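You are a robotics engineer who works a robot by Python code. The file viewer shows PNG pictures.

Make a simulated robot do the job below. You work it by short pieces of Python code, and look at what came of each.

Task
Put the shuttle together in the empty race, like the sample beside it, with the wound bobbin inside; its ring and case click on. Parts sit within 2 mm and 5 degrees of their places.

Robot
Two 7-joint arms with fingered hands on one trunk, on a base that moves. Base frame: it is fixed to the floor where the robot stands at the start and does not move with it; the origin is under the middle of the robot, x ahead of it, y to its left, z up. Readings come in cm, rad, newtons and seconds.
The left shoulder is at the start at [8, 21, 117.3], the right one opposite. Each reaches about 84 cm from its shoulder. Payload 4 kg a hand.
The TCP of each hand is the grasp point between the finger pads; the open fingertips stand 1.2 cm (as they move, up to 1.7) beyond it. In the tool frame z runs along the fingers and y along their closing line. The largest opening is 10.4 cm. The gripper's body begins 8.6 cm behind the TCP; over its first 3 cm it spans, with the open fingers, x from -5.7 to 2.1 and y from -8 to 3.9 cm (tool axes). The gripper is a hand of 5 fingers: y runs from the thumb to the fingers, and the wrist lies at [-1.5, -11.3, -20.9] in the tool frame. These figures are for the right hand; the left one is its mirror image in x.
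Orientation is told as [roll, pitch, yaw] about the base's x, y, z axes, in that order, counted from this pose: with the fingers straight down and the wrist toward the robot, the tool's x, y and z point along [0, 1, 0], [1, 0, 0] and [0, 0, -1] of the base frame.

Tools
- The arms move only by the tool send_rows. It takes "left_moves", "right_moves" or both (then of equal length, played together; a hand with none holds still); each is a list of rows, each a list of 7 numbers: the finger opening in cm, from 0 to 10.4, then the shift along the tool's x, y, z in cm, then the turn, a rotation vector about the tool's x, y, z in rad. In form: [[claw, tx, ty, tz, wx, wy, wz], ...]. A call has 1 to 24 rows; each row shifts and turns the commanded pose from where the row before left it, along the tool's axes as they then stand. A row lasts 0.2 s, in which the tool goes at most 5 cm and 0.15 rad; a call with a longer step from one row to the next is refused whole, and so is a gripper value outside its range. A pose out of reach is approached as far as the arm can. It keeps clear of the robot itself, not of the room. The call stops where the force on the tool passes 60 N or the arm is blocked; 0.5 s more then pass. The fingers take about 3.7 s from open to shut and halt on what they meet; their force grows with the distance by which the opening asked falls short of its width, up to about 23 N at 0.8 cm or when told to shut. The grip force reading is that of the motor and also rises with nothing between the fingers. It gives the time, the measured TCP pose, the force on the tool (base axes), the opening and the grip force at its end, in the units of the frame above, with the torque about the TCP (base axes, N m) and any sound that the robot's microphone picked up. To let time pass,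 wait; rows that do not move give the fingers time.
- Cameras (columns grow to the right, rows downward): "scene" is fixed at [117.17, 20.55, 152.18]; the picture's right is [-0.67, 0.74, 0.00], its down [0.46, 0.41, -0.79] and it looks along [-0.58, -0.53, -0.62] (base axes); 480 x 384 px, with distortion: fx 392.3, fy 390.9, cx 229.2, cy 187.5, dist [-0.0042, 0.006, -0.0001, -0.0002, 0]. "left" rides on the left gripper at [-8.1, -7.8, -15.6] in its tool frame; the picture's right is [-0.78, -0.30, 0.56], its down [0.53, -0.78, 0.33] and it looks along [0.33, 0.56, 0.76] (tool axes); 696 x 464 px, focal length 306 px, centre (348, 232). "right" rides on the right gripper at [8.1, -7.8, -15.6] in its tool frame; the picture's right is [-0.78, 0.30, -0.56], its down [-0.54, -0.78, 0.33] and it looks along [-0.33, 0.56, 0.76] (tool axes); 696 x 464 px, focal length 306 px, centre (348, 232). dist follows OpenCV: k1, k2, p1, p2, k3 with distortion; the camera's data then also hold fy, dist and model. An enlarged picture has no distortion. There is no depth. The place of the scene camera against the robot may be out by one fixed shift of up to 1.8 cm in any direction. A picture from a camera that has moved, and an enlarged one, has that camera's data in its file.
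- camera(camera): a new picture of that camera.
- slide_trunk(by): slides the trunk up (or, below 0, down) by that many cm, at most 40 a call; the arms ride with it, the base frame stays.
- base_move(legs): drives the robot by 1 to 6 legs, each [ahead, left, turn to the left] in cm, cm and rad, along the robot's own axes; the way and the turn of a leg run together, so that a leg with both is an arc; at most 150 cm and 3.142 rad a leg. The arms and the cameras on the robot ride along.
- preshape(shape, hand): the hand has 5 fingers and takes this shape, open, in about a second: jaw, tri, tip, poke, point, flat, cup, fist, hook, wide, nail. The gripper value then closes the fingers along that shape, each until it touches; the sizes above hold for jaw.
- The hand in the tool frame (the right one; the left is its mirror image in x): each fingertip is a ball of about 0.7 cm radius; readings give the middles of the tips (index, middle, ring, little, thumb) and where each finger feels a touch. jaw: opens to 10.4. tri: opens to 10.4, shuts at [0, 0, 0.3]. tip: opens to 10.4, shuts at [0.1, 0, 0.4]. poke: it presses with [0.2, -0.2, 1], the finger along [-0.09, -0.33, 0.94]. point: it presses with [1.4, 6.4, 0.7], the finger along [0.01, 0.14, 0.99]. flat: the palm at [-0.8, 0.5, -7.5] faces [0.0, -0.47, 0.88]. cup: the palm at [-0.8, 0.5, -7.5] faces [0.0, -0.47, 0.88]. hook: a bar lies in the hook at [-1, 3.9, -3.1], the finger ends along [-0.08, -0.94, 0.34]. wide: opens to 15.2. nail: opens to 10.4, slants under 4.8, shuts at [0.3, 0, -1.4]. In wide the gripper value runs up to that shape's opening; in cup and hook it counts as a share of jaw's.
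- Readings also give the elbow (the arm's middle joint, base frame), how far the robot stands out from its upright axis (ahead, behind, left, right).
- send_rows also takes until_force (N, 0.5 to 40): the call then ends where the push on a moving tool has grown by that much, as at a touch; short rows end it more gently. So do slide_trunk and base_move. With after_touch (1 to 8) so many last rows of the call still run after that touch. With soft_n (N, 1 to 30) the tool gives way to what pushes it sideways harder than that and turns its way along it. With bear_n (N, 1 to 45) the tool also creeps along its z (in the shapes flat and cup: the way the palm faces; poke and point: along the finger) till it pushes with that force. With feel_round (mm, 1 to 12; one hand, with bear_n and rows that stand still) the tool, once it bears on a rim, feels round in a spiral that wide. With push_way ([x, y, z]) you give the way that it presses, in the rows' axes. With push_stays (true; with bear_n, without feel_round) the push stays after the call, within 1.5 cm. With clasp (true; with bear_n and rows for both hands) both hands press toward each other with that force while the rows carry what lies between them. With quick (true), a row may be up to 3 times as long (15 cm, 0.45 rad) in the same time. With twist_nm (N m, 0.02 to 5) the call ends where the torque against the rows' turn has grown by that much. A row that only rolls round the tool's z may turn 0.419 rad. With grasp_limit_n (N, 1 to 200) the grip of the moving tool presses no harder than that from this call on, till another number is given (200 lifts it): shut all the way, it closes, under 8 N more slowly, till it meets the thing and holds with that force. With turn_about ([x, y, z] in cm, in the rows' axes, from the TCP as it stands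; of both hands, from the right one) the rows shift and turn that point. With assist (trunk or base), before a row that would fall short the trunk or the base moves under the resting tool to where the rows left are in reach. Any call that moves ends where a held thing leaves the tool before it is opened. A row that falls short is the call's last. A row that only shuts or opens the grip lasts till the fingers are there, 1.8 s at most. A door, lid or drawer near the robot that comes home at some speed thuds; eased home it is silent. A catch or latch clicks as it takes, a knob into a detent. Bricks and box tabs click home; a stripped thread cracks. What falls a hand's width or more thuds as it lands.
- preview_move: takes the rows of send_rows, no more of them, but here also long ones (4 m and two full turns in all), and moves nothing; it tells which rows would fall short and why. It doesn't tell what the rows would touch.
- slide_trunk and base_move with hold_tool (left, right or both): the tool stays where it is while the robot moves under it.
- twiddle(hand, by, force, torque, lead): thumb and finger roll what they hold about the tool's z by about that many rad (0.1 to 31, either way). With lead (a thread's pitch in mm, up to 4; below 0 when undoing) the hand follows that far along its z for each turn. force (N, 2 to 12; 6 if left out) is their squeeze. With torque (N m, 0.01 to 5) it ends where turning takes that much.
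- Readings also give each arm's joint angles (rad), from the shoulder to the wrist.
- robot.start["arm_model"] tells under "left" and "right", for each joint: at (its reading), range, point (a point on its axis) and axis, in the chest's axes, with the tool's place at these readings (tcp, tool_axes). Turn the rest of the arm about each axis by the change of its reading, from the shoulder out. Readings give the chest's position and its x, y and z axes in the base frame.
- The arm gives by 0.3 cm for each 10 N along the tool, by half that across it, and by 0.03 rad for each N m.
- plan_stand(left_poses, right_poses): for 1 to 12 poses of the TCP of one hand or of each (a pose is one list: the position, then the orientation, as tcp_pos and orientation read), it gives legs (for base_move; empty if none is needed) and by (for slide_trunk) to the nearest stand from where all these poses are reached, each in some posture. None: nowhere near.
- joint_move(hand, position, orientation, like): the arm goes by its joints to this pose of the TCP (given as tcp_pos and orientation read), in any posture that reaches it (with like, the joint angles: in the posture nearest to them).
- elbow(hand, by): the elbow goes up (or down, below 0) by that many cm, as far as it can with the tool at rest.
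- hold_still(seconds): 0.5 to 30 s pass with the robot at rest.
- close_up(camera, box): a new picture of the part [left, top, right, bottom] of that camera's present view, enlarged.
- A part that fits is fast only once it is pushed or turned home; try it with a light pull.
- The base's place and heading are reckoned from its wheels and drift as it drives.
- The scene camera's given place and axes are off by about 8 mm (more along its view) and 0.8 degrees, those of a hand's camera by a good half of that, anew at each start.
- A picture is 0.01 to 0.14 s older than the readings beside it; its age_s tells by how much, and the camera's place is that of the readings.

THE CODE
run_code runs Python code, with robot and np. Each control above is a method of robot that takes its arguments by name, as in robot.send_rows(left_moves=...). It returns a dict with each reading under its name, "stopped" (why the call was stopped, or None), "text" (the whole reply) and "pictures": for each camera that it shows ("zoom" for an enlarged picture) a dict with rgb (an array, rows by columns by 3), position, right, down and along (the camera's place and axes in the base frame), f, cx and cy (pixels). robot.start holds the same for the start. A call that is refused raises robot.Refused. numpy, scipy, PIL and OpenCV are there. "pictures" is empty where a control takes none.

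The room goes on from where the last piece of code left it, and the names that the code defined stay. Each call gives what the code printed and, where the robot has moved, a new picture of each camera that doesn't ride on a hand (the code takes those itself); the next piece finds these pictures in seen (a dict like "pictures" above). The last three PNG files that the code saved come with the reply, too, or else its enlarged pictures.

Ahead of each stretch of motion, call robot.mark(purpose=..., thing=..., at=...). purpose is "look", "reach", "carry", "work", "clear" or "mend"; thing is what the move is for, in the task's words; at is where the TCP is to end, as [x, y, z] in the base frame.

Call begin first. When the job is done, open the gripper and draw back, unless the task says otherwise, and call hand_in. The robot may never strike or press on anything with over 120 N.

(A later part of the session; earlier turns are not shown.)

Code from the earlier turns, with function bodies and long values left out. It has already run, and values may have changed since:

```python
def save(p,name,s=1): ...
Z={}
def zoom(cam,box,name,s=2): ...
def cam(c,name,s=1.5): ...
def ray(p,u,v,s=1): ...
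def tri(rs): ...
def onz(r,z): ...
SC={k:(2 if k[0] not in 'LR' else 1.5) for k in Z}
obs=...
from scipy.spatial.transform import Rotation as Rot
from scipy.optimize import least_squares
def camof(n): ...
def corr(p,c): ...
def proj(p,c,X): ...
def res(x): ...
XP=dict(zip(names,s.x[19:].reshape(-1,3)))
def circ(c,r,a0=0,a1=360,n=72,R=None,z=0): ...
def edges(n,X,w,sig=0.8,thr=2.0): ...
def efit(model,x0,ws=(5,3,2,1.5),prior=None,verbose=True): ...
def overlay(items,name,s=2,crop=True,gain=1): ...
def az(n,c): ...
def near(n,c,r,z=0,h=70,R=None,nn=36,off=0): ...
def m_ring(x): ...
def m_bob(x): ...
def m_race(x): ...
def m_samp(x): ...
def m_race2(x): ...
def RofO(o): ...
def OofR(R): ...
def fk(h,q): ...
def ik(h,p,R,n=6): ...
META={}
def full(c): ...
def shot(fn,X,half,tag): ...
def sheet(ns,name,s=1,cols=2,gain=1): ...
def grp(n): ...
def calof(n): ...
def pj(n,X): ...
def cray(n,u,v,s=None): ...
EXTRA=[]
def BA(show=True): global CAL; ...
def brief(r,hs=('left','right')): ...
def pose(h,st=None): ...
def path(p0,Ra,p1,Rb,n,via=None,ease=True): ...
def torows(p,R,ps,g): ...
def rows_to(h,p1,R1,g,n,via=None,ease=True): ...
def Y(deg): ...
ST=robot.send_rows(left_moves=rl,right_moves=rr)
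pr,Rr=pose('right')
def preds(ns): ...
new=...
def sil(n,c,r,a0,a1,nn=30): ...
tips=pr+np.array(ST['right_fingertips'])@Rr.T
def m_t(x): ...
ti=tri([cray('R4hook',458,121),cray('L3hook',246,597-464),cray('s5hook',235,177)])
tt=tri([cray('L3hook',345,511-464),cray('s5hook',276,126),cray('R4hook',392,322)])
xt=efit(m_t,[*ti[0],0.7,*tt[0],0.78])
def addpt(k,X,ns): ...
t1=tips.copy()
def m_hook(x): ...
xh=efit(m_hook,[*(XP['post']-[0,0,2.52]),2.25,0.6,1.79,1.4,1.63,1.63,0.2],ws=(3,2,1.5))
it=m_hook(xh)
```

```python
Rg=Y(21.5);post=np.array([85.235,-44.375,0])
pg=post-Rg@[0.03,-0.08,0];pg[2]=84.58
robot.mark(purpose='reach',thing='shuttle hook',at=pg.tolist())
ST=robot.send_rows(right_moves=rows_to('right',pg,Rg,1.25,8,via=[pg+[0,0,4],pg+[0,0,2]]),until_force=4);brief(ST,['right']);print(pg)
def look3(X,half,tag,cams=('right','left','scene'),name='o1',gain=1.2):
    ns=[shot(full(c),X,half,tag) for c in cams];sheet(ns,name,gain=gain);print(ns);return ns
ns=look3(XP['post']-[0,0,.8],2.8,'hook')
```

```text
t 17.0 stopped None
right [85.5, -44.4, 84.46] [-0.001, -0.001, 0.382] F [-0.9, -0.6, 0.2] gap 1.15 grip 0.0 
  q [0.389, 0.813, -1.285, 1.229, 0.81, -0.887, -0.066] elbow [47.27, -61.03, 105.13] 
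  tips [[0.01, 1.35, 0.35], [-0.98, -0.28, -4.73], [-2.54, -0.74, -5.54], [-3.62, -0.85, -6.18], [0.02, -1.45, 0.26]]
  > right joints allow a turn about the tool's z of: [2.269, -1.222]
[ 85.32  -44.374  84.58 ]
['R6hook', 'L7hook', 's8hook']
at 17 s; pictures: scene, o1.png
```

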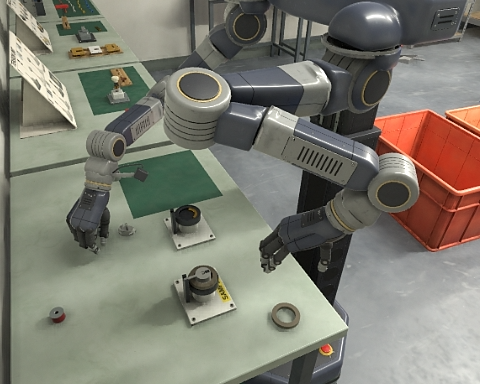

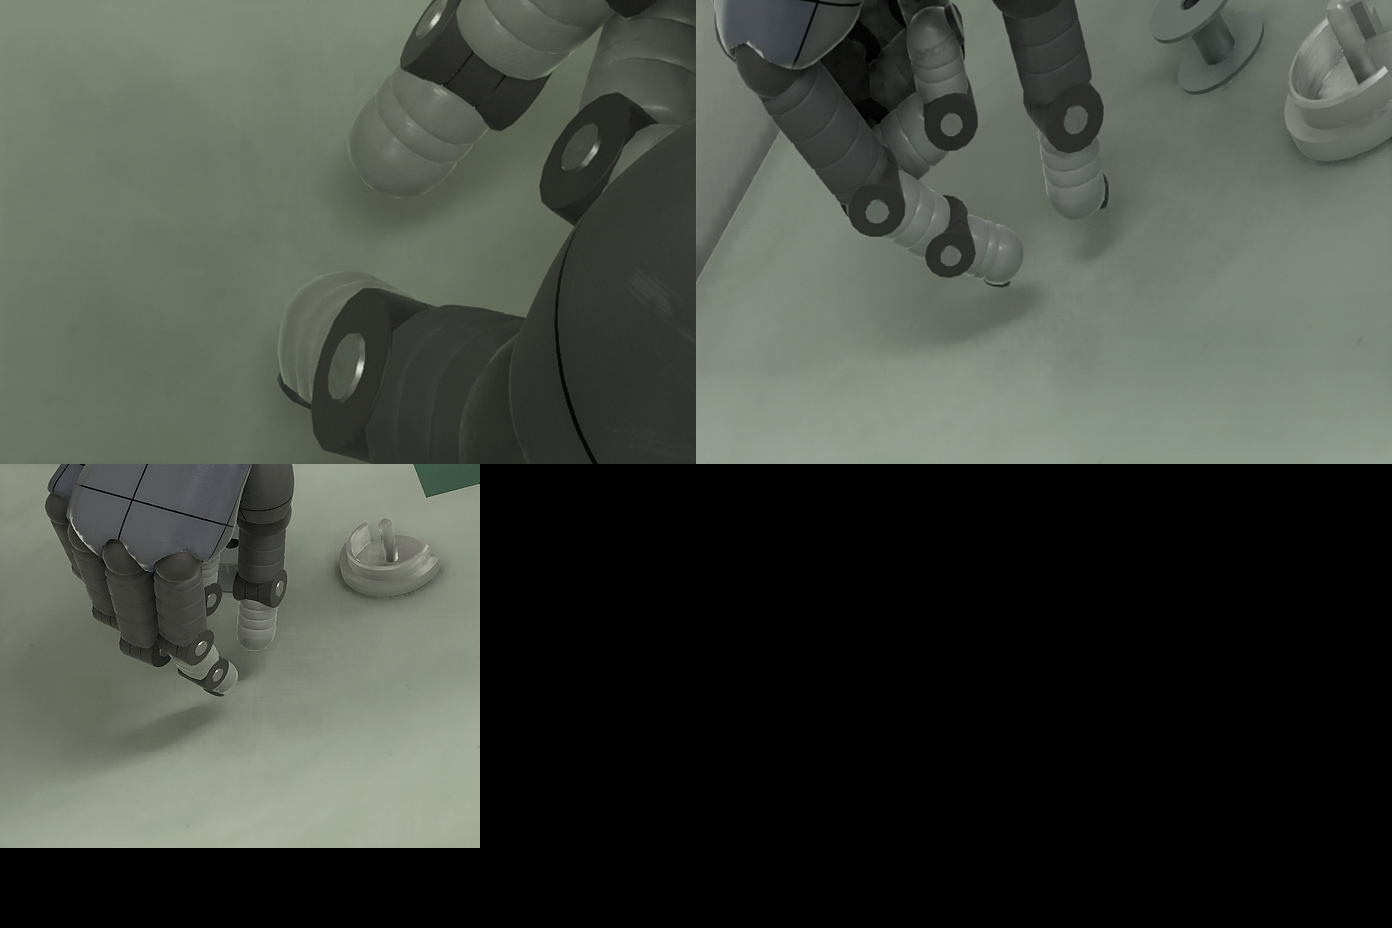

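```python
print(ST['text'])
hp=onz(cray('s8hook',385,522-464),84.61);print(hp)
ns=[shot('R6',hp-[0,0,1.5],3,'h2'),shot('L7',hp-[0,0,1.5],3,'h2'),shot('s8',hp-[0,0,1.5],3,'h2'),'R6'];print(ns)
sheet(ns,'o1',gain=1.2);preds(ns)
```

```text
time: 17.0
left_tcp_pos: [70.06, -1.29, 97.89]
left_orientation: [-0.006, -0.001, -1.049]
left_wrist_force: [-0.3, -0.5, 1.0]
left_wrist_torque: [0.01, -0.01, -0.03]
left_finger_gap: 7.53
left_grasp_force: 0.0
left_shape: jaw
left_fingertips: [[-0.59, 4.61, 0.4], [1.14, 4.64, 0.39], [2.71, 4.74, -0.02], [4.2, 4.75, -1.33], [0.05, -4.65, 0.22]]
left_joint angles: [0.113, 1.555, 1.929, 2.236, -1.257, -1.944, -3.019]
left_elbow: [78.73, -16.26, 126.46]
right_tcp_pos: [85.5, -44.4, 84.46]
right_orientation: [-0.001, -0.001, 0.382]
right_wrist_force: [-0.9, -0.6, 0.2]
right_wrist_torque: [0.0, -0.02, -0.01]
right_finger_gap: 1.15
right_grasp_force: 0.0
right_shape: tip
right_fingertips: [[0.01, 1.35, 0.35], [-0.98, -0.28, -4.73], [-2.54, -0.74, -5.54], [-3.62, -0.85, -6.18], [0.02, -1.45, 0.26]]
right_joint angles: [0.389, 0.813, -1.285, 1.229, 0.81, -0.887, -0.066]
right_elbow: [47.27, -61.03, 105.13]
right joints allow a turn about the tool's z of: [2.269, -1.222]
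trunk travel left (down, up): [-63.8, 20.2]
robot x, y, heading: [35.06, -21.94, -0.408]
stands out: [61.5, 27.0, 47.0, 38.5]
chest position: [35.14, -22.04, 126.22]
chest axes: [[0.9168, -0.3993, -0.0027], [0.3993, 0.9168, -0.0004], [0.0026, -0.0007, 1.0]]
[ 76.339 -46.344  84.61 ]
['R6h2', 'L7h2', 's8h2', 'R6']
L7h2 post [ 23.3 266.6]
L7h2 ebob [183.2  54.7]
L7h2 race [695.1  86.4]
s8h2 rB [636.2 101.5]
s8h2 rC [466.7 147.7]
s8h2 rD [537.6 293.7]
s8h2 post [ 93.7 296.8]
s8h2 spost [669.4 449.6]
s8h2 ebob [ 85.4 192. ]
s8h2 race [566.9 123.1]
s8h2 ti1 [ 69.5 226.4]
s8h2 tt1 [111.8 177.3]
R6 post [346.3 291.5]
R6 ebob [373.6 426. ]
R6 bob [380.4 109.3]
R6 ti1 [398.2 247.2]
R6 tt1 [386.8 303.3]
at 17 s; pictures: o1.png
```

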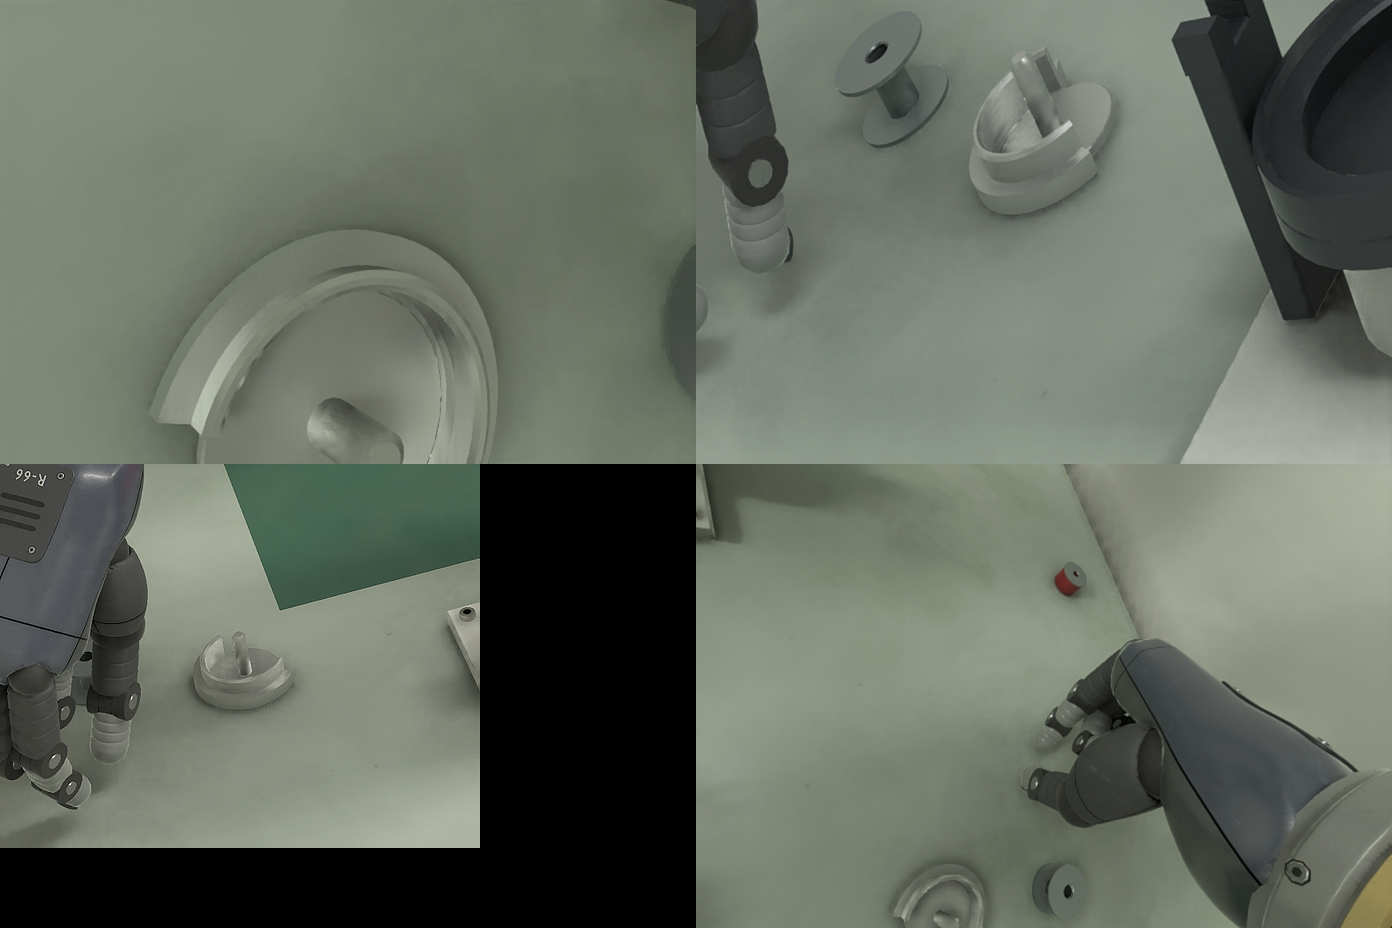

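```python
HD=dict(rr=2.257,hr=0.575,rw=1.775,hw=1.345,rf=1.619,hf=0.198)
def m_h2(x):
    c=np.r_[x[:2],82.12];rr,hr,rw,hw,rf,hf=HD.values()
    return [('s8h2',circ(c,rr,0,120,30)),('s8h2',circ(c,rr,0,120,30,z=hr)),('s8h2',circ(c,rf,190,260,20,z=hf))]
x=efit(m_h2,hp[:2]);hc=np.r_[x,82.12]
def m_h3(x):
    c=np.r_[x[:2],82.12];rr,hr,rw,hw,rf,hf=HD.values()
    return [('R6h2',circ(c,rr,-60,125,60,z=hr))]
x=efit(m_h3,hp[:2],ws=(10,5,3,2));hc2=np.r_[x,82.12]
for u,v,z in [(149,412,0),(158,421,.575)]:
    d=onz(cray('R6h2',u,v),82.12+z)-hc2;print(np.hypot(*d[:2]),np.degrees(np.arctan2(d[1],d[0]))-108.3)
```

```text
fit [ 76.334 -46.393] med 0.24 n 76
fit [ 76.259 -46.435] med 0.26 n 51
2.2922276470317793 15.639354165009152
2.281285453704133 15.58316817882914
at 17 s; pictures: none, as the robot has not moved
```

```python
Rg=Y(15.6);post=np.array([76.3,-46.41,0])
pg=post-Rg@[0.02,0.1,0];pg[2]=86.1
robot.mark(purpose='mend',thing='shuttle hook',at=pg.tolist())
p,_=pose('right')
ST=robot.send_rows(right_moves=rows_to('right',pg,Rg,1.25,8,via=[p+[-2,0,3],pg+[0,0,2]]));brief(ST,['right']);print(pg)
ns=look3(post+[0,0,84.3],2.8,'hook')
```

```text
t 19.0 stopped None
right [76.21, -46.68, 86.22] [0.002, 0.001, 0.267] F [-0.3, -0.3, -0.2] gap 1.15 grip 0.1 
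  q [0.817, 0.604, -1.464, 1.663, 0.579, -1.059, 0.047] elbow [37.52, -60.95, 101.49] 
  tips [[0.01, 1.35, 0.35], [-0.98, -0.28, -4.73], [-2.54, -0.74, -5.54], [-3.62, -0.85, -6.18], [0.02, -1.45, 0.26]]
  > right joints allow a turn about the tool's z of: [1.92, -2.967]
[ 76.209 -46.456  86.1  ]
['R9hook', 'L10hook', 's11hook']
at 19 s; pictures: scene, o1.png
```

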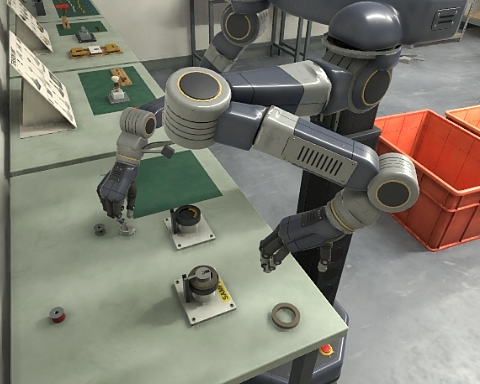

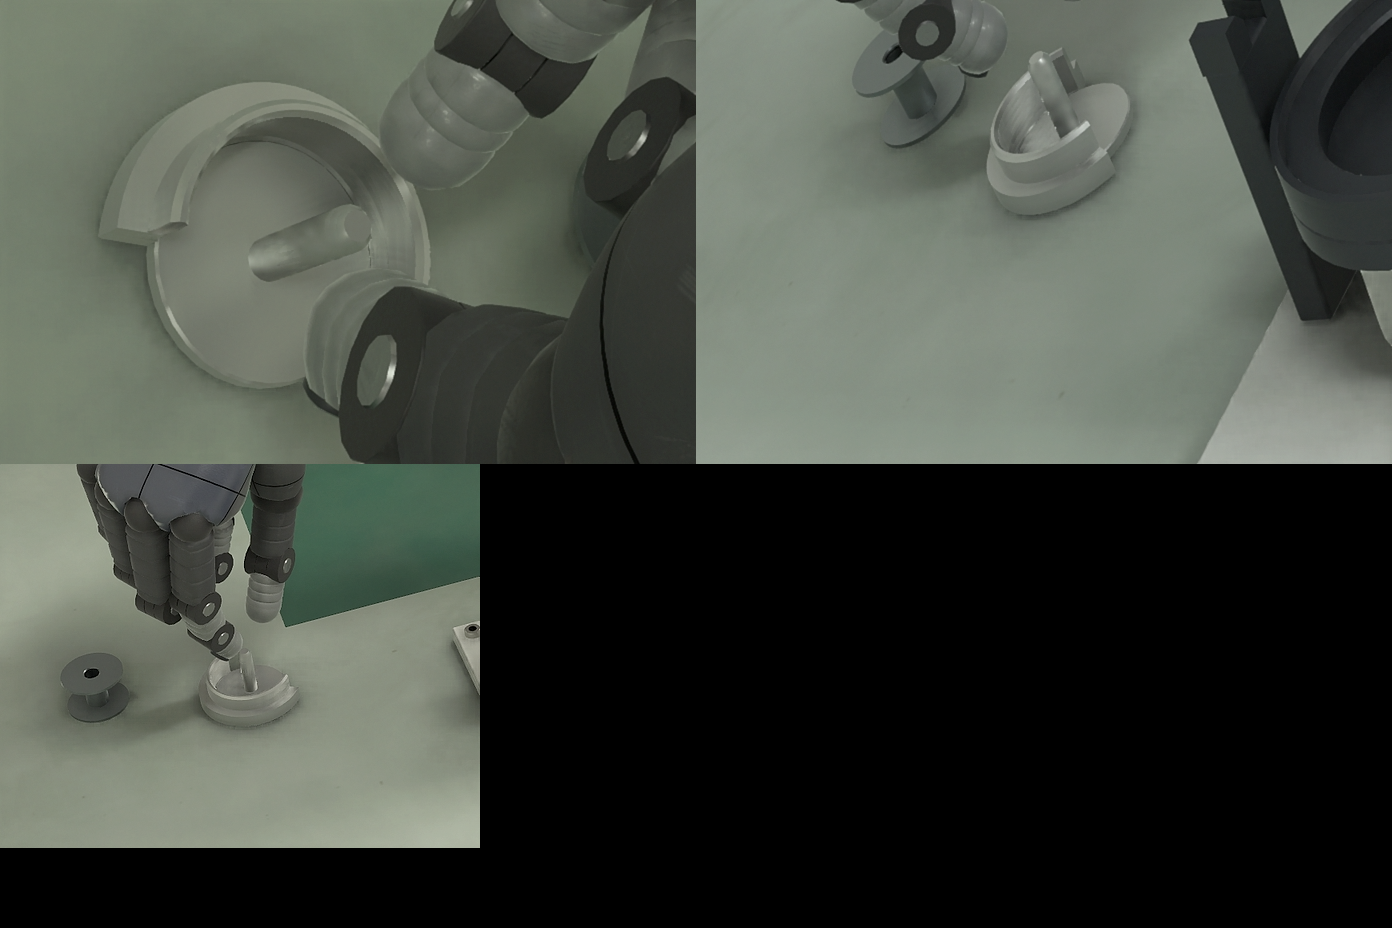

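```python
pr,Rr=pose('right')
def m_h3(x):
    c=np.r_[x[:2],82.12];rr,hr,rw,hw,rf,hf=HD.values()
    return [('R9hook',circ(c,rr,10,120,60,z=hr)),('R9hook',circ(c,rf,135,215,40))]
x=efit(m_h3,post[:2],ws=(10,5,3,2));hc2=np.r_[x,82.12]
pt=onz(cray('R9hook',357,223),84.61);print(pt,Rr.T@(pt-pr),Rr.T@(hc2-pr))
tips=pr+np.array(ST['right_fingertips'])@Rr.T
def m_t(x): return [sil('R9hook',x[:3],.715,70,190),sil('s11hook',x[:3],.715,-40,40),sil('s11hook',x[3:6],.754,20,160),sil('R9hook',x[3:6],.754,160,250)]
xt=efit(m_t,[*tips[0],*tips[4]]);print(Rr.T@(xt[:3]-pr),Rr.T@(xt[3:]-pr))
overlay(m_t(xt)+m_h3(x),'o1')
for u,v,z in [(98,236,0),(116,228,.575)]:
    d=onz(cray('R9hook',u,v),82.12+z)-hc2;print(np.hypot(*d[:2]),np.degrees(np.arctan2(d[1],d[0]))-108.3)
```

```text
fit [ 76.325 -46.34 ] med 0.25 n 100
[ 76.313 -46.313  84.61 ] [0.324 0.198 1.61 ] [0.29  0.205 4.1  ]
fit [ 77.532 -46.245  85.647  74.726 -47.069  85.974] med 0.3 n 84
[0.07  1.39  0.572] [ 0.016 -1.534  0.248]
2.273834023687458 15.842419165585156
2.286524844277605 16.196531544377265
at 19 s; pictures: o1.png
```

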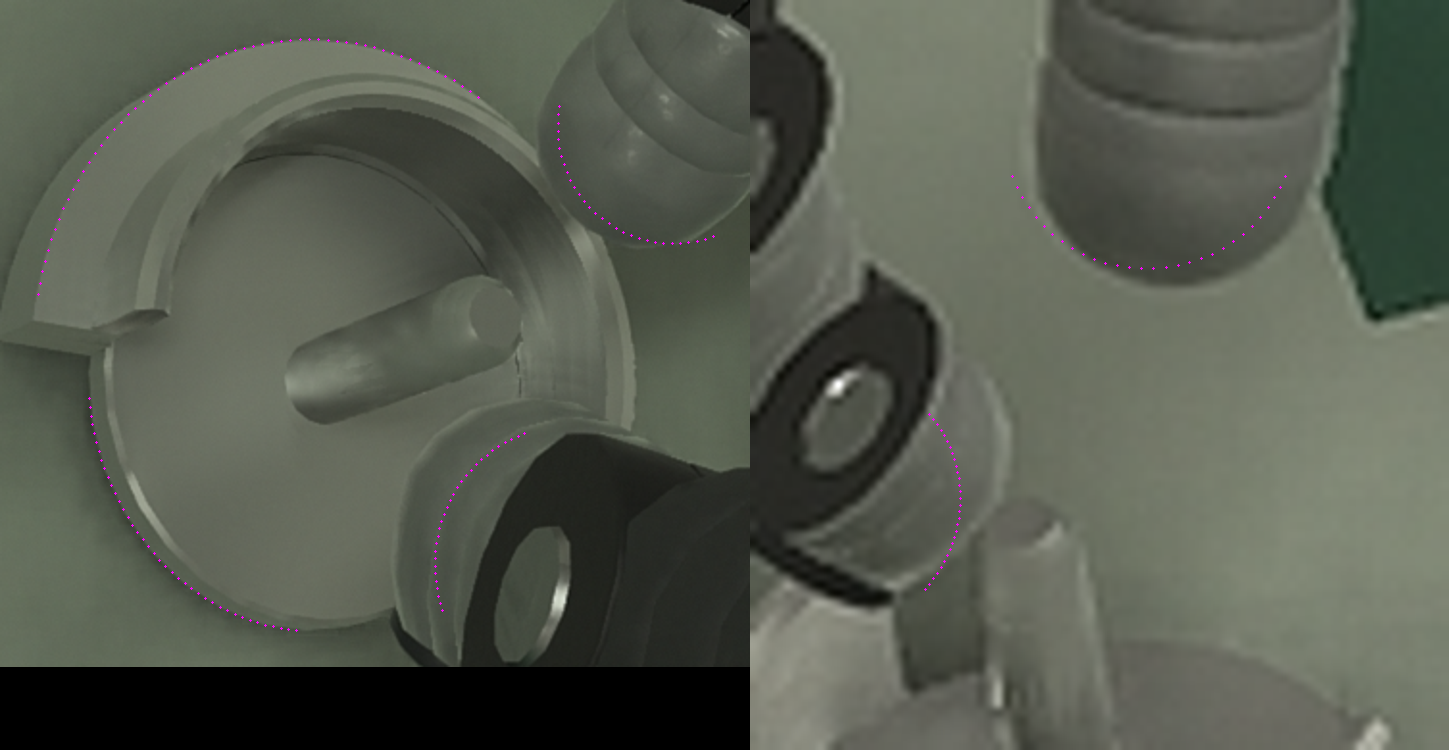

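```python
for n in ['R2','R4','R6','R9','R9hook','L1','L3','L7','L10']:
    p_,R_=pose(camof(n),META[n]['st']);print(n,R_.T@(Z[n]['position']-p_),R_.T@Z[n]['along'],R_.T@Z[n]['right'],Z[n]['age_s'])
ti=tri([cray('R9hook',440,129),cray('s11hook',227,642-464),cray('L10hook',975-696,36)]);tt=tri([cray('s11hook',263,605-464),cray('R9hook',370,345)]);print(ti,tt)
xt=efit(m_t,[*ti[0],*tt[0]],ws=(8,5,3,2));print(Rr.T@(xt[:3]-pr),Rr.T@(xt[3:]-pr))
overlay(m_t(xt)+m_h3(x),'o1')
r=robot.camera(camera='right');print(r.keys());print(r['text'])
```

```text
R2 [  8.222  -7.717 -15.471] [-0.334  0.556  0.761] [-0.776  0.295 -0.557] 0.028
R4 [  8.038  -7.666 -15.676] [-0.334  0.555  0.762] [-0.777  0.295 -0.555] 0.047
R6 [  8.05   -7.855 -15.646] [-0.333  0.555  0.762] [-0.777  0.296 -0.555] 0.04
R9 [  8.312  -7.776 -15.466] [-0.334  0.558  0.76 ] [-0.776  0.294 -0.557] 0.035
R9hook [  8.312  -7.776 -15.466] [-0.334  0.558  0.76 ] [-0.776  0.294 -0.557] 0.035
L1 [ -8.186  -7.702 -15.515] [0.334 0.556 0.761] [-0.775 -0.297  0.557] 0.027
L3 [ -7.996  -7.832 -15.728] [0.334 0.555 0.762] [-0.775 -0.298  0.557] 0.046
L7 [ -8.078  -7.666 -15.749] [0.334 0.554 0.762] [-0.776 -0.297  0.556] 0.039
L10 [ -8.083  -7.657 -15.759] [0.334 0.554 0.762] [-0.776 -0.297  0.556] 0.034
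(array([ 77.266, -46.038,  86.04 ]), [0.1, 0.05, 0.12]) (array([ 74.638, -46.832,  85.961]), [0.07, 0.07])
fit [ 77.267 -46.084  85.871  74.683 -46.812  85.954] med 0.33 n 116
[0.296 1.177 0.348] [ 0.275 -1.507  0.268]
dict_keys(['stopped', 'text', 'taken', 'pictures'])
taken
at 19 s; pictures: o1.png
```

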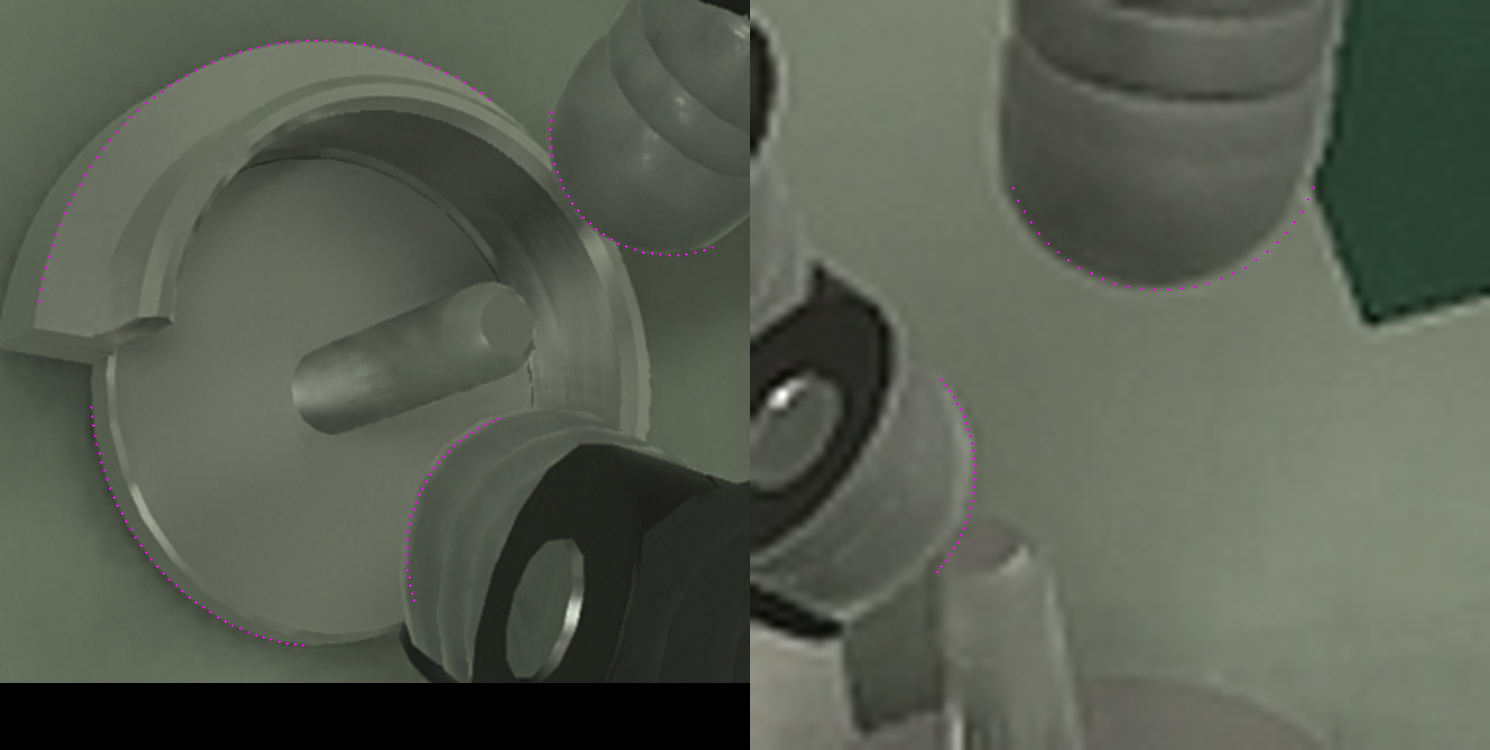

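```python
MNT={'right':np.array([8.13,-7.76,-15.59]),'left':np.array([-8.13,-7.76,-15.59])}
def cpose(n):
    h=camof(n);p=Z[n];sg=1 if h=='right' else -1
    al=np.array([-0.3338*sg,0.5555,0.7615]);ri=np.array([-0.776,0.296*sg,-0.5563*sg]);M=np.array([ri,np.cross(al,ri),al]).T
    U_,_,Vt=np.linalg.svd(M);M=U_@Vt
    R=corr(p,np.zeros(6))[1]@M.T
    return np.array(p['position'])-R@MNT[h],R
def rel(h,d,g,n,rv=(0,0,0),**kw):
    global ST
    ST=robot.send_rows(**{h+'_moves':[[float(g),*map(float,np.array(d)/n),*map(float,np.array(rv)/n)]]*n},**kw);brief(ST,[h])
robot.mark(purpose='reach',thing='shuttle hook',at=[76.35,-46.4,84.5])
rows=[[1.25,0.01,0.12,0.2,0,0,0],[1.25,0.01,0.11,0.3,0,0,0],[1.25,0,0,0.4,0,0,0],[1.25,0,0,0.4,0,0,0],[1.25,0,0,0.28,0,0,0]]
ST=robot.send_rows(right_moves=rows,until_force=3);brief(ST,['right'])
ns=look3(post+[0,0,84.3],2.8,'hook');print(cpose(ns[0])[0],cpose('R9')[0])
```

```text
t 20.3 stopped None
right [76.38, -46.46, 84.74] [0.002, 0.001, 0.267] F [0.3, -0.1, 1.2] gap 1.15 grip 0.1 
  q [0.815, 0.583, -1.475, 1.623, 0.564, -1.019, 0.031] elbow [37.37, -60.7, 101.37] 
  tips [[0.01, 1.35, 0.35], [-0.98, -0.28, -4.73], [-2.54, -0.74, -5.54], [-3.62, -0.85, -6.18], [0.02, -1.45, 0.26]]
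  > right joints allow a turn about the tool's z of: [2.094, -2.967]
['R12hook', 'L13hook', 's14hook']
[ 76.166 -46.41   84.618] [ 76.188 -46.495  86.117]
at 20 s; pictures: scene, o1.png
```

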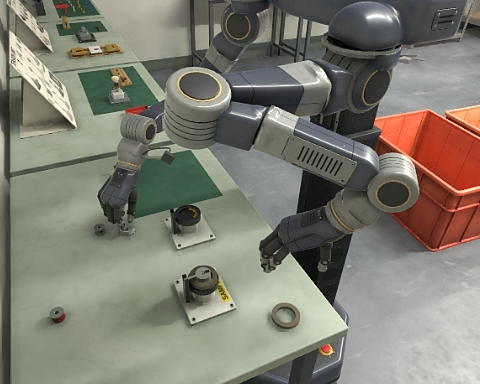

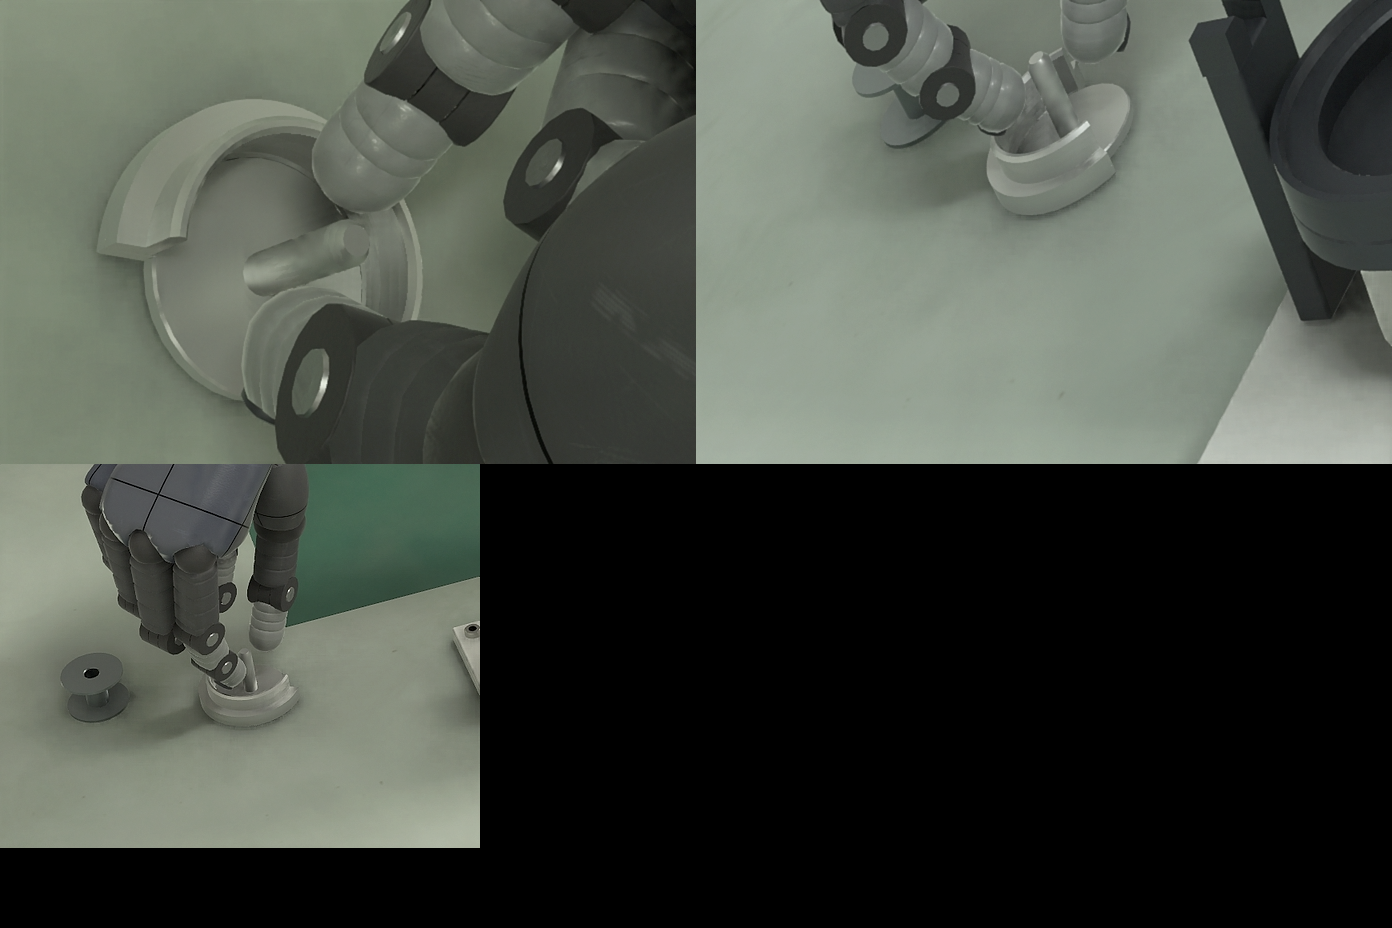

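```python
def m_h3(x):
    c=x[:3];rr,hr,rw,hw,rf,hf=HD.values()
    return [('R12hook',circ(c,rr,30,120,60,z=hr)),('R12hook',circ(c,rf,135,195,40)),('R12hook',circ(c,.175,0,360,30,z=2.49)),('R12hook',circ(c,rw+.03,-60,-20,20,z=hw))]
x=efit(m_h3,[76.2,-46.4,82.12],ws=(10,5,3,2));overlay(m_h3(x),'o1')
print(onz(cray('R12hook',355,240),84.61))
print(tri([cray('s14hook',267,633-464),cray('L13hook',1095-696,31)]),tri([cray('s14hook',244,652-464),cray('L13hook',1037-696,57)]),tri([cray('s14hook',230,670-464),cray('L13hook',995-696,98)]))
for n in('s11hook','s14hook'):
    f=lambda x:[sil(n,np.r_[x[0],-46.8,x[1]],.754,20,160)]
    efit(f,[74.7,85.95 if n=='s11hook' else 84.45],ws=(8,4,2))
```

```text
fit [ 76.156 -46.391  82.031] med 0.25 n 138
[ 76.077 -46.355  84.61 ]
(array([ 74.862, -46.654,  84.528]), [0.04, 0.04]) (array([ 76.345, -46.375,  84.67 ]), [0.07, 0.07]) (array([ 77.493, -45.852,  84.603]), [0.02, 0.02])
fit [74.738 86.02 ] med 0.01 n 30
fit [74.851 84.409] med 0.03 n 30
at 20 s; pictures: o1.png
```

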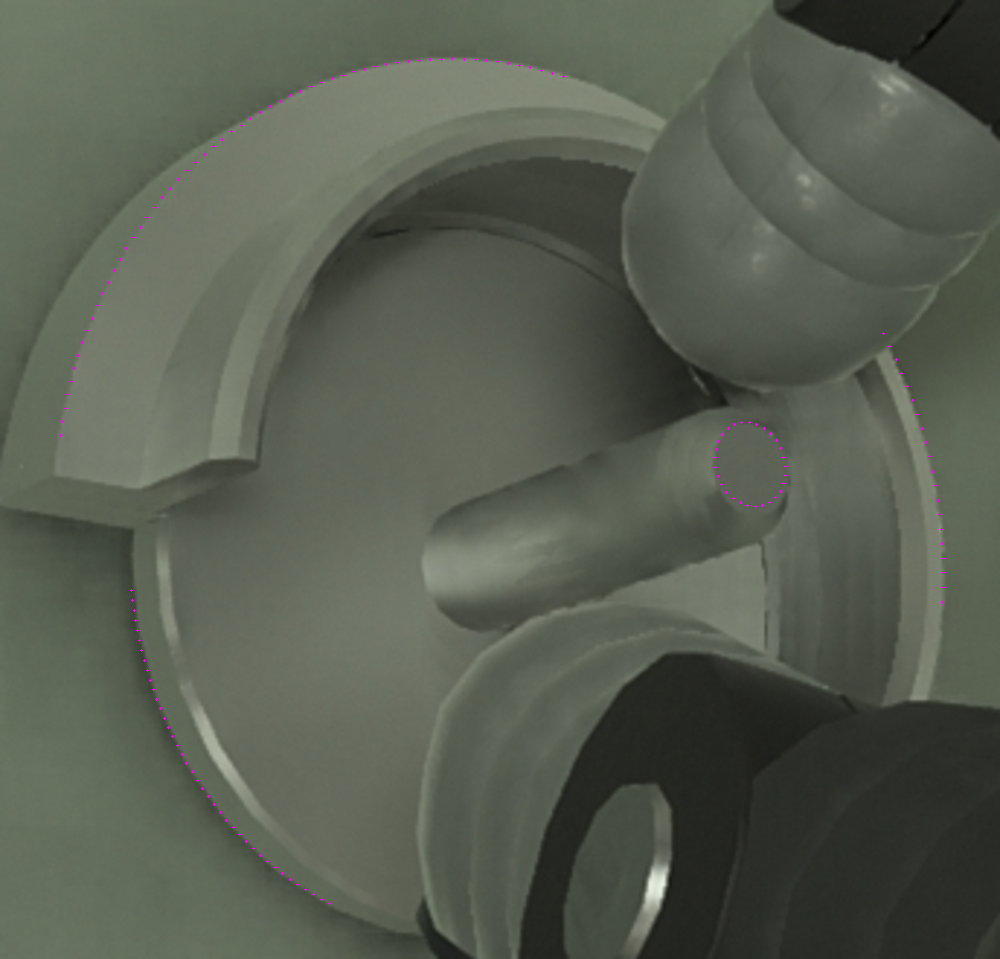

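```python
robot.mark(purpose='reach',thing='shuttle hook',at=[76.35,-46.45,84.45])
rows=[[1.25,-0.09,0,0.2,0,0,0],[1.25,0,0,0,0,0,0],[0,0,0,0,0,0,0],[0,0,0,0,0,0,0]]
ST=robot.send_rows(right_moves=rows,grasp_limit_n=10);brief(ST,['right'])
ns=look3(post+[0,0,84.3],2.8,'hook');print(cpose(ns[0])[0])
```

```text
t 22.2 stopped None
right [76.42, -46.55, 84.47] [0.002, 0.001, 0.267] F [0.0, -0.3, 0.4] gap 0.48 grip 4.4 
  q [0.817, 0.581, -1.477, 1.614, 0.567, -1.011, 0.024] elbow [37.52, -60.36, 101.03] 
  tips [[0.15, 0.79, 0.36], [-0.79, -0.25, -5.51], [-2.47, -0.7, -6.2], [-3.65, -0.74, -6.79], [-0.04, -0.86, 0.22]]
  > left_mean force: [-0.1, -0.07, -0.07]
  > right_mean force: [0.25, 0.15, 0.21]
  > right_touch: [[0.16, 0.22, 0.3], -, -, -, [0.28, -0.21, 0.27]]
  > right joints allow a turn about the tool's z of: [2.094, -2.967]
['R15hook', 'L16hook', 's17hook']
[ 76.57  -46.613  84.406]
at 22 s; pictures: scene, o1.png
```

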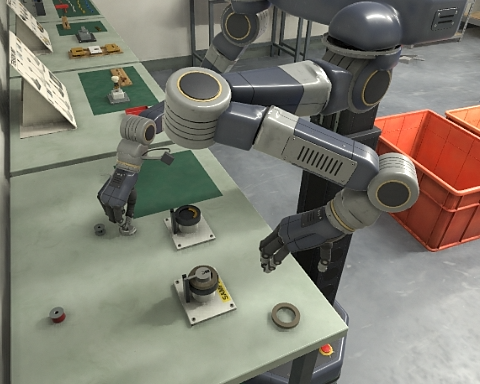

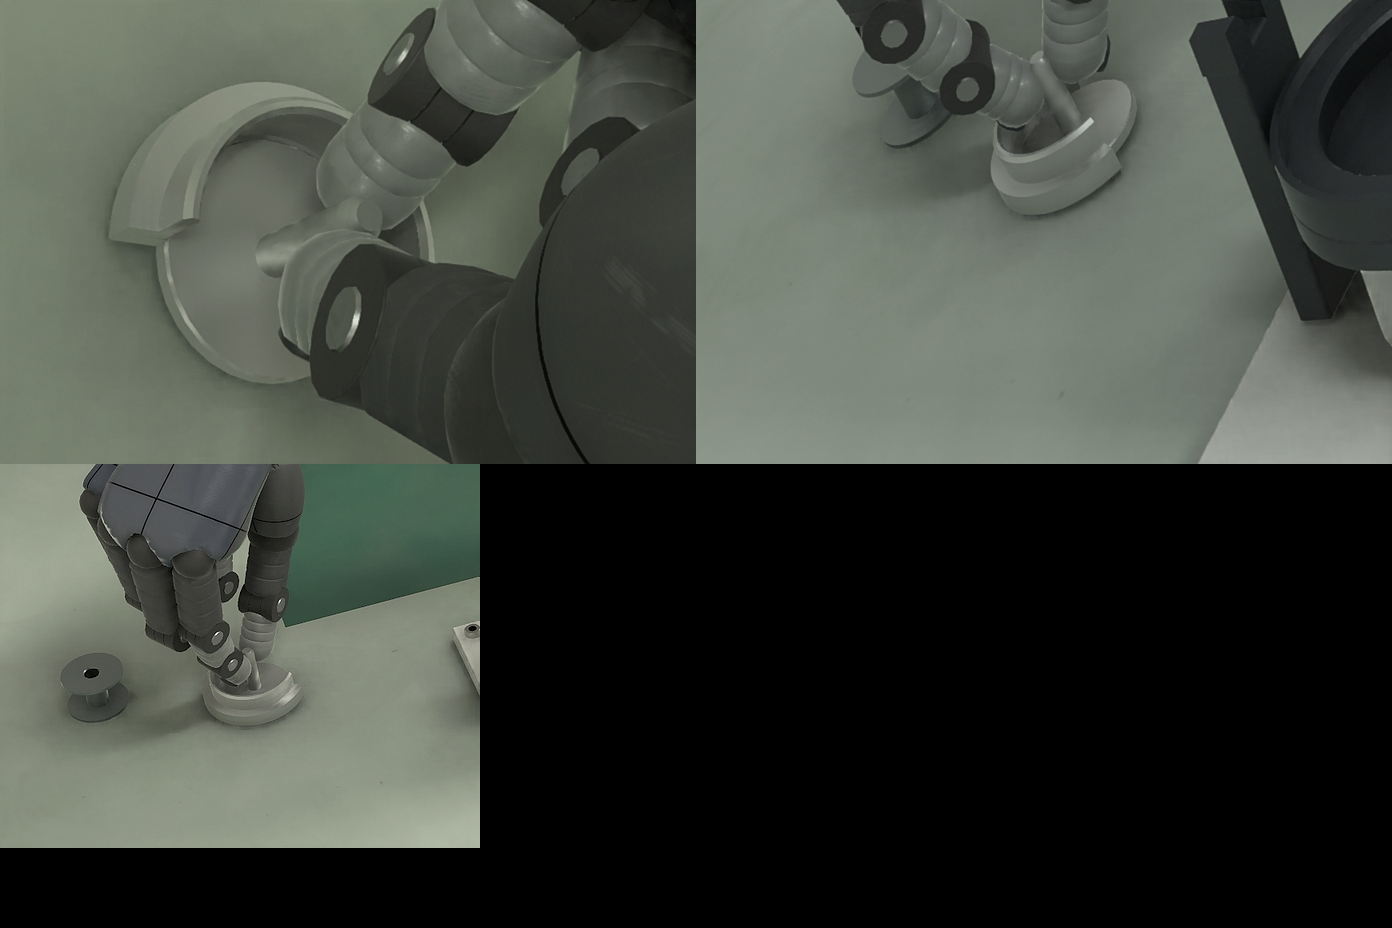

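```python
RC=np.mean([XP[k] for k in('rA','rB','rC','rD')],0);print(RC)
def m_race(x,ns=('Lrace','race','Rrace','L1race')):
    c=x[:3];o=[]
    for n in ns:
        o+=[near(n,c,x[3],0,80,off=180),near(n,c,x[3],-x[4],70),(n,circ(c,x[5],97,215,z=-x[7],n=30)),(n,circ(c,x[6],97,215,z=-x[7],n=30))]
    return o
xc=efit(m_race,[RC[0],RC[1],87.9,3.2,1.57,2.32,1.74,0.29])
robot.mark(purpose='carry',thing='shuttle hook',at=[65.7,-34.9,89.4])
rows=[[0,0,0,-d,0,0,0] for d in(0.3,0.6,0.9,0.9,0.6)]
ST=robot.send_rows(right_moves=rows);brief(ST,['right'])
ns=look3(pose('right')[0]-[0,0,1],2.8,'hook');print(cpose(ns[0])[0])
```

```text
[ 65.707 -34.875  83.108]
fit [ 65.702 -34.879  87.904   3.196   1.593   2.331   1.758   0.293] med 0.23 n 519
t 23.5 stopped None
right [76.53, -46.57, 87.89] [0.002, 0.001, 0.267] F [-0.1, 0.0, -0.8] gap 0.46 grip 4.5 
  q [0.78, 0.632, -1.419, 1.682, 0.597, -1.103, 0.063] elbow [38.49, -61.64, 102.11] 
  tips [[0.15, 0.79, 0.36], [-0.76, -0.28, -5.58], [-2.49, -0.54, -6.28], [-3.65, -0.73, -6.87], [0.03, -0.75, 0.37]]
  > right_touch: [[0.16, 0.26, 0.32], -, -, -, [0.13, -0.17, 0.34]]
  > right joints allow a turn about the tool's z of: [1.745, -2.967]
['R18hook', None, 's20hook']
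[ 76.708 -46.588  87.769]
at 24 s; pictures: scene, o1.png
```

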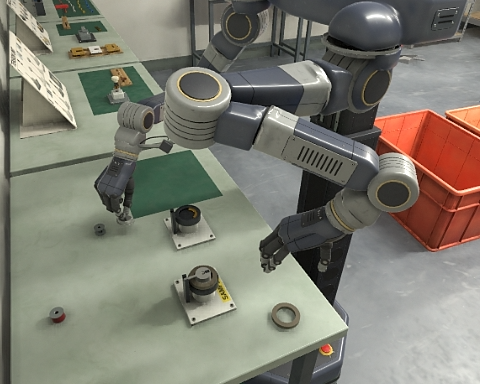

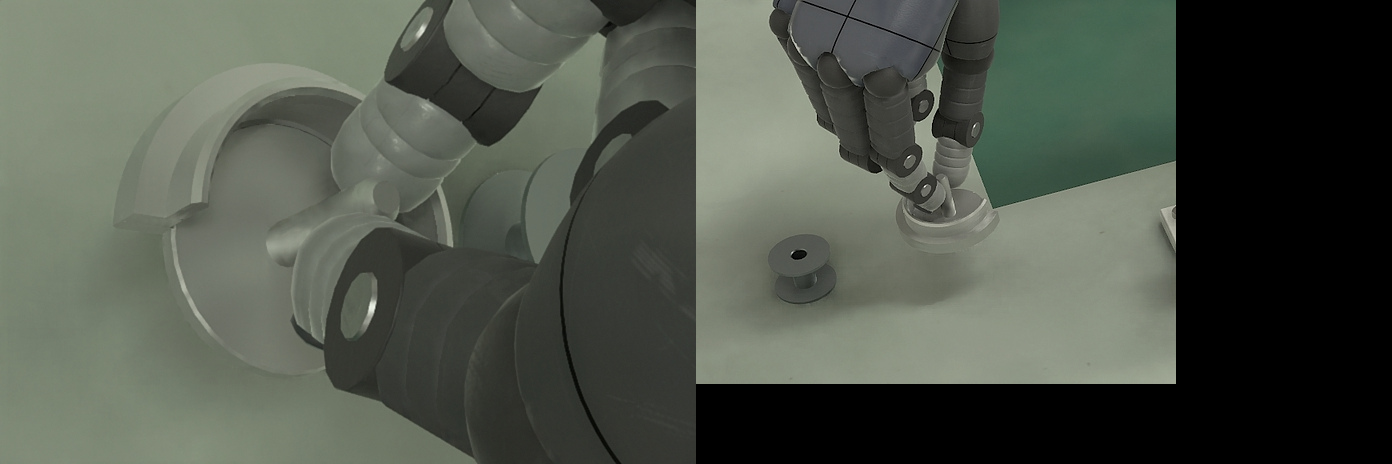

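```python
def Rxy(x): return Rot.from_rotvec([x[3],x[4],0]).as_matrix()@Rot.from_euler('z',x[5]).as_matrix()
def seg(c,R,a,b,n=15): return np.linspace(a,b,n)@R.T+c
def pol(r,a,z): return np.array([r*np.cos(np.radians(a)),r*np.sin(np.radians(a)),z])
def hookmodel(n):
    def m(x):
        c=x[:3];R=Rxy(x);rr,hr,rw,hw,rf,hf=HD.values();e=108.3
        L=[circ(c,rr,15,104,50,R,hr),circ(c,rr,75,104,20,R),circ(c,rf,120,195,40,R),circ(c,.175,0,360,30,R,2.49),circ(c,1.675,20,104,40,R,1.36),
           seg(c,R,pol(2.2,e,0),pol(1.75,e,0)),seg(c,R,pol(2.2,e,hr),pol(1.9,e,hr))]
        a=np.degrees(np.arctan2(*(R.T@(Z[n]['position']-c))[1::-1]))
        L+=[seg(c,R,pol(.28,a-90,.35),pol(.28,a-90,2.2),30),circ(c,.28,a-70,a+70,15,R,hf)]
        return [(n,X) for X in L]
    return m
def pnp(n,pts,uv,x0):
    return least_squares(lambda x:np.r_[(pj(n,np.array(pts)@Rxy(x).T+x[:3])-uv).ravel(),(x[3:5]-x0[3:5])*50],x0).x
HP=[pol(2.257,108.3,0),pol(2.257,108.3,.575),[0,0,2.49],pol(1.68,108.3,1.36)]
x12=efit(hookmodel('R12hook'),[76.156,-46.391,82.031,0,0,np.radians(16)])
x0=pnp('R18hook',HP,[(113,223),(131,212),(387,198),(209,203)],np.array([76.6,-46.6,85.3,0,0,np.radians(16)]));print(x0)
x18=efit(hookmodel('R18hook'),x0,ws=(10,8,5,3,2,1.5));overlay(hookmodel('R18hook')(x18)+hookmodel('R12hook')(x12),'o1')
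pc,Rc=cpose('R18');print(Rc.T@(x18[:3]-pc),np.degrees(x18[3:]),np.degrees(x12[3:]))
```

```text
fit [ 76.113 -46.38   82.134  -0.01   -0.008   0.28 ] med 0.25 n 241
[ 76.371 -46.219  85.875  -0.016   0.001   0.32 ]
fit [ 76.414 -46.325  85.63   -0.033   0.053   0.302] med 0.24 n 210
[ 0.332 -0.217  2.138] [-1.894  3.036 17.297] [-0.557 -0.468 16.024]
at 24 s; pictures: o1.png
```

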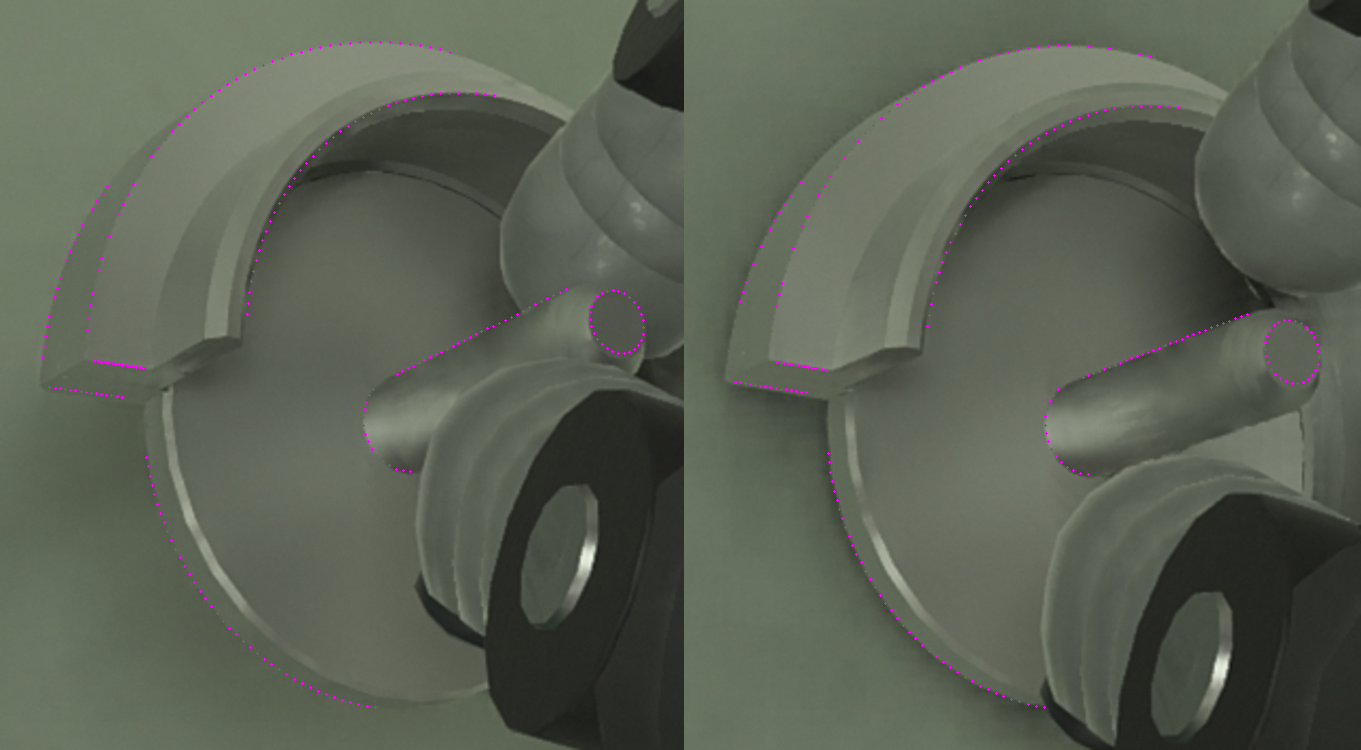

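```python
d=x18[:3]-Z['R18']['position'];d/=np.linalg.norm(d)
x18=efit(hookmodel('R18hook'),np.r_[x18[:3]+d*0.25,x18[3:]],ws=(6,5,3,2,1.5));overlay(hookmodel('R18hook')(x18),'o1')
print(Rc.T@(x18[:3]-pc),np.degrees(x18[3:]))
xo=x18.copy();xo[3:5]-=x12[3:5]*0.7
t_o=Rc.T@(xo[:3]-pc);R_o=Rc.T@Rxy(xo)
Rt=Rot.from_euler('z',np.radians(-24.3)).as_matrix()@R_o.T
RC=xc[:3].copy()
pt=RC+[0,0,1.0]-Rt@t_o;print(pt,OofR(Rt))
p,_=pose('right')
rows=rows_to('right',pt,Rt,0,14,via=[p+[0,0,8],pt+[0,0,7]])
print(np.array([q for q,_ in path(p,Rc,pt,Rt,14,[p+[0,0,8],pt+[0,0,7]])]))
print(robot.preview_move(right_moves=rows)['text'])
```

```text
fit [ 76.415 -46.325  85.628  -0.033   0.053   0.302] med 0.25 n 211
[ 0.332 -0.216  2.14 ] [-1.883  3.026 17.299]
[ 65.616 -35.229  91.051] [ 0.01  -0.064 -0.459]
[[ 76.495 -46.533  88.666]
 [ 76.321 -46.353  89.742]
 [ 75.901 -45.916  91.008]
 [ 75.151 -45.137  92.324]
 [ 74.048 -43.991  93.535]
 [ 72.646 -42.534  94.497]
 [ 71.073 -40.9    95.095]
 [ 69.5   -39.265  95.267]
 [ 68.098 -37.808  95.013]
 [ 66.995 -36.662  94.398]
 [ 66.245 -35.883  93.54 ]
 [ 65.825 -35.446  92.593]
 [ 65.651 -35.266  91.717]
 [ 65.616 -35.229  91.051]]
every row is in reach
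right fingertips at the last pose, as now bent (base frame): [[66.2, -35.5, 90.5], [64.5, -35.7, 96.4], [63.4, -37.0, 97.1], [62.8, -38.0, 97.7], [64.7, -34.9, 90.5]]
at 24 s; pictures: scene, o1.png
```

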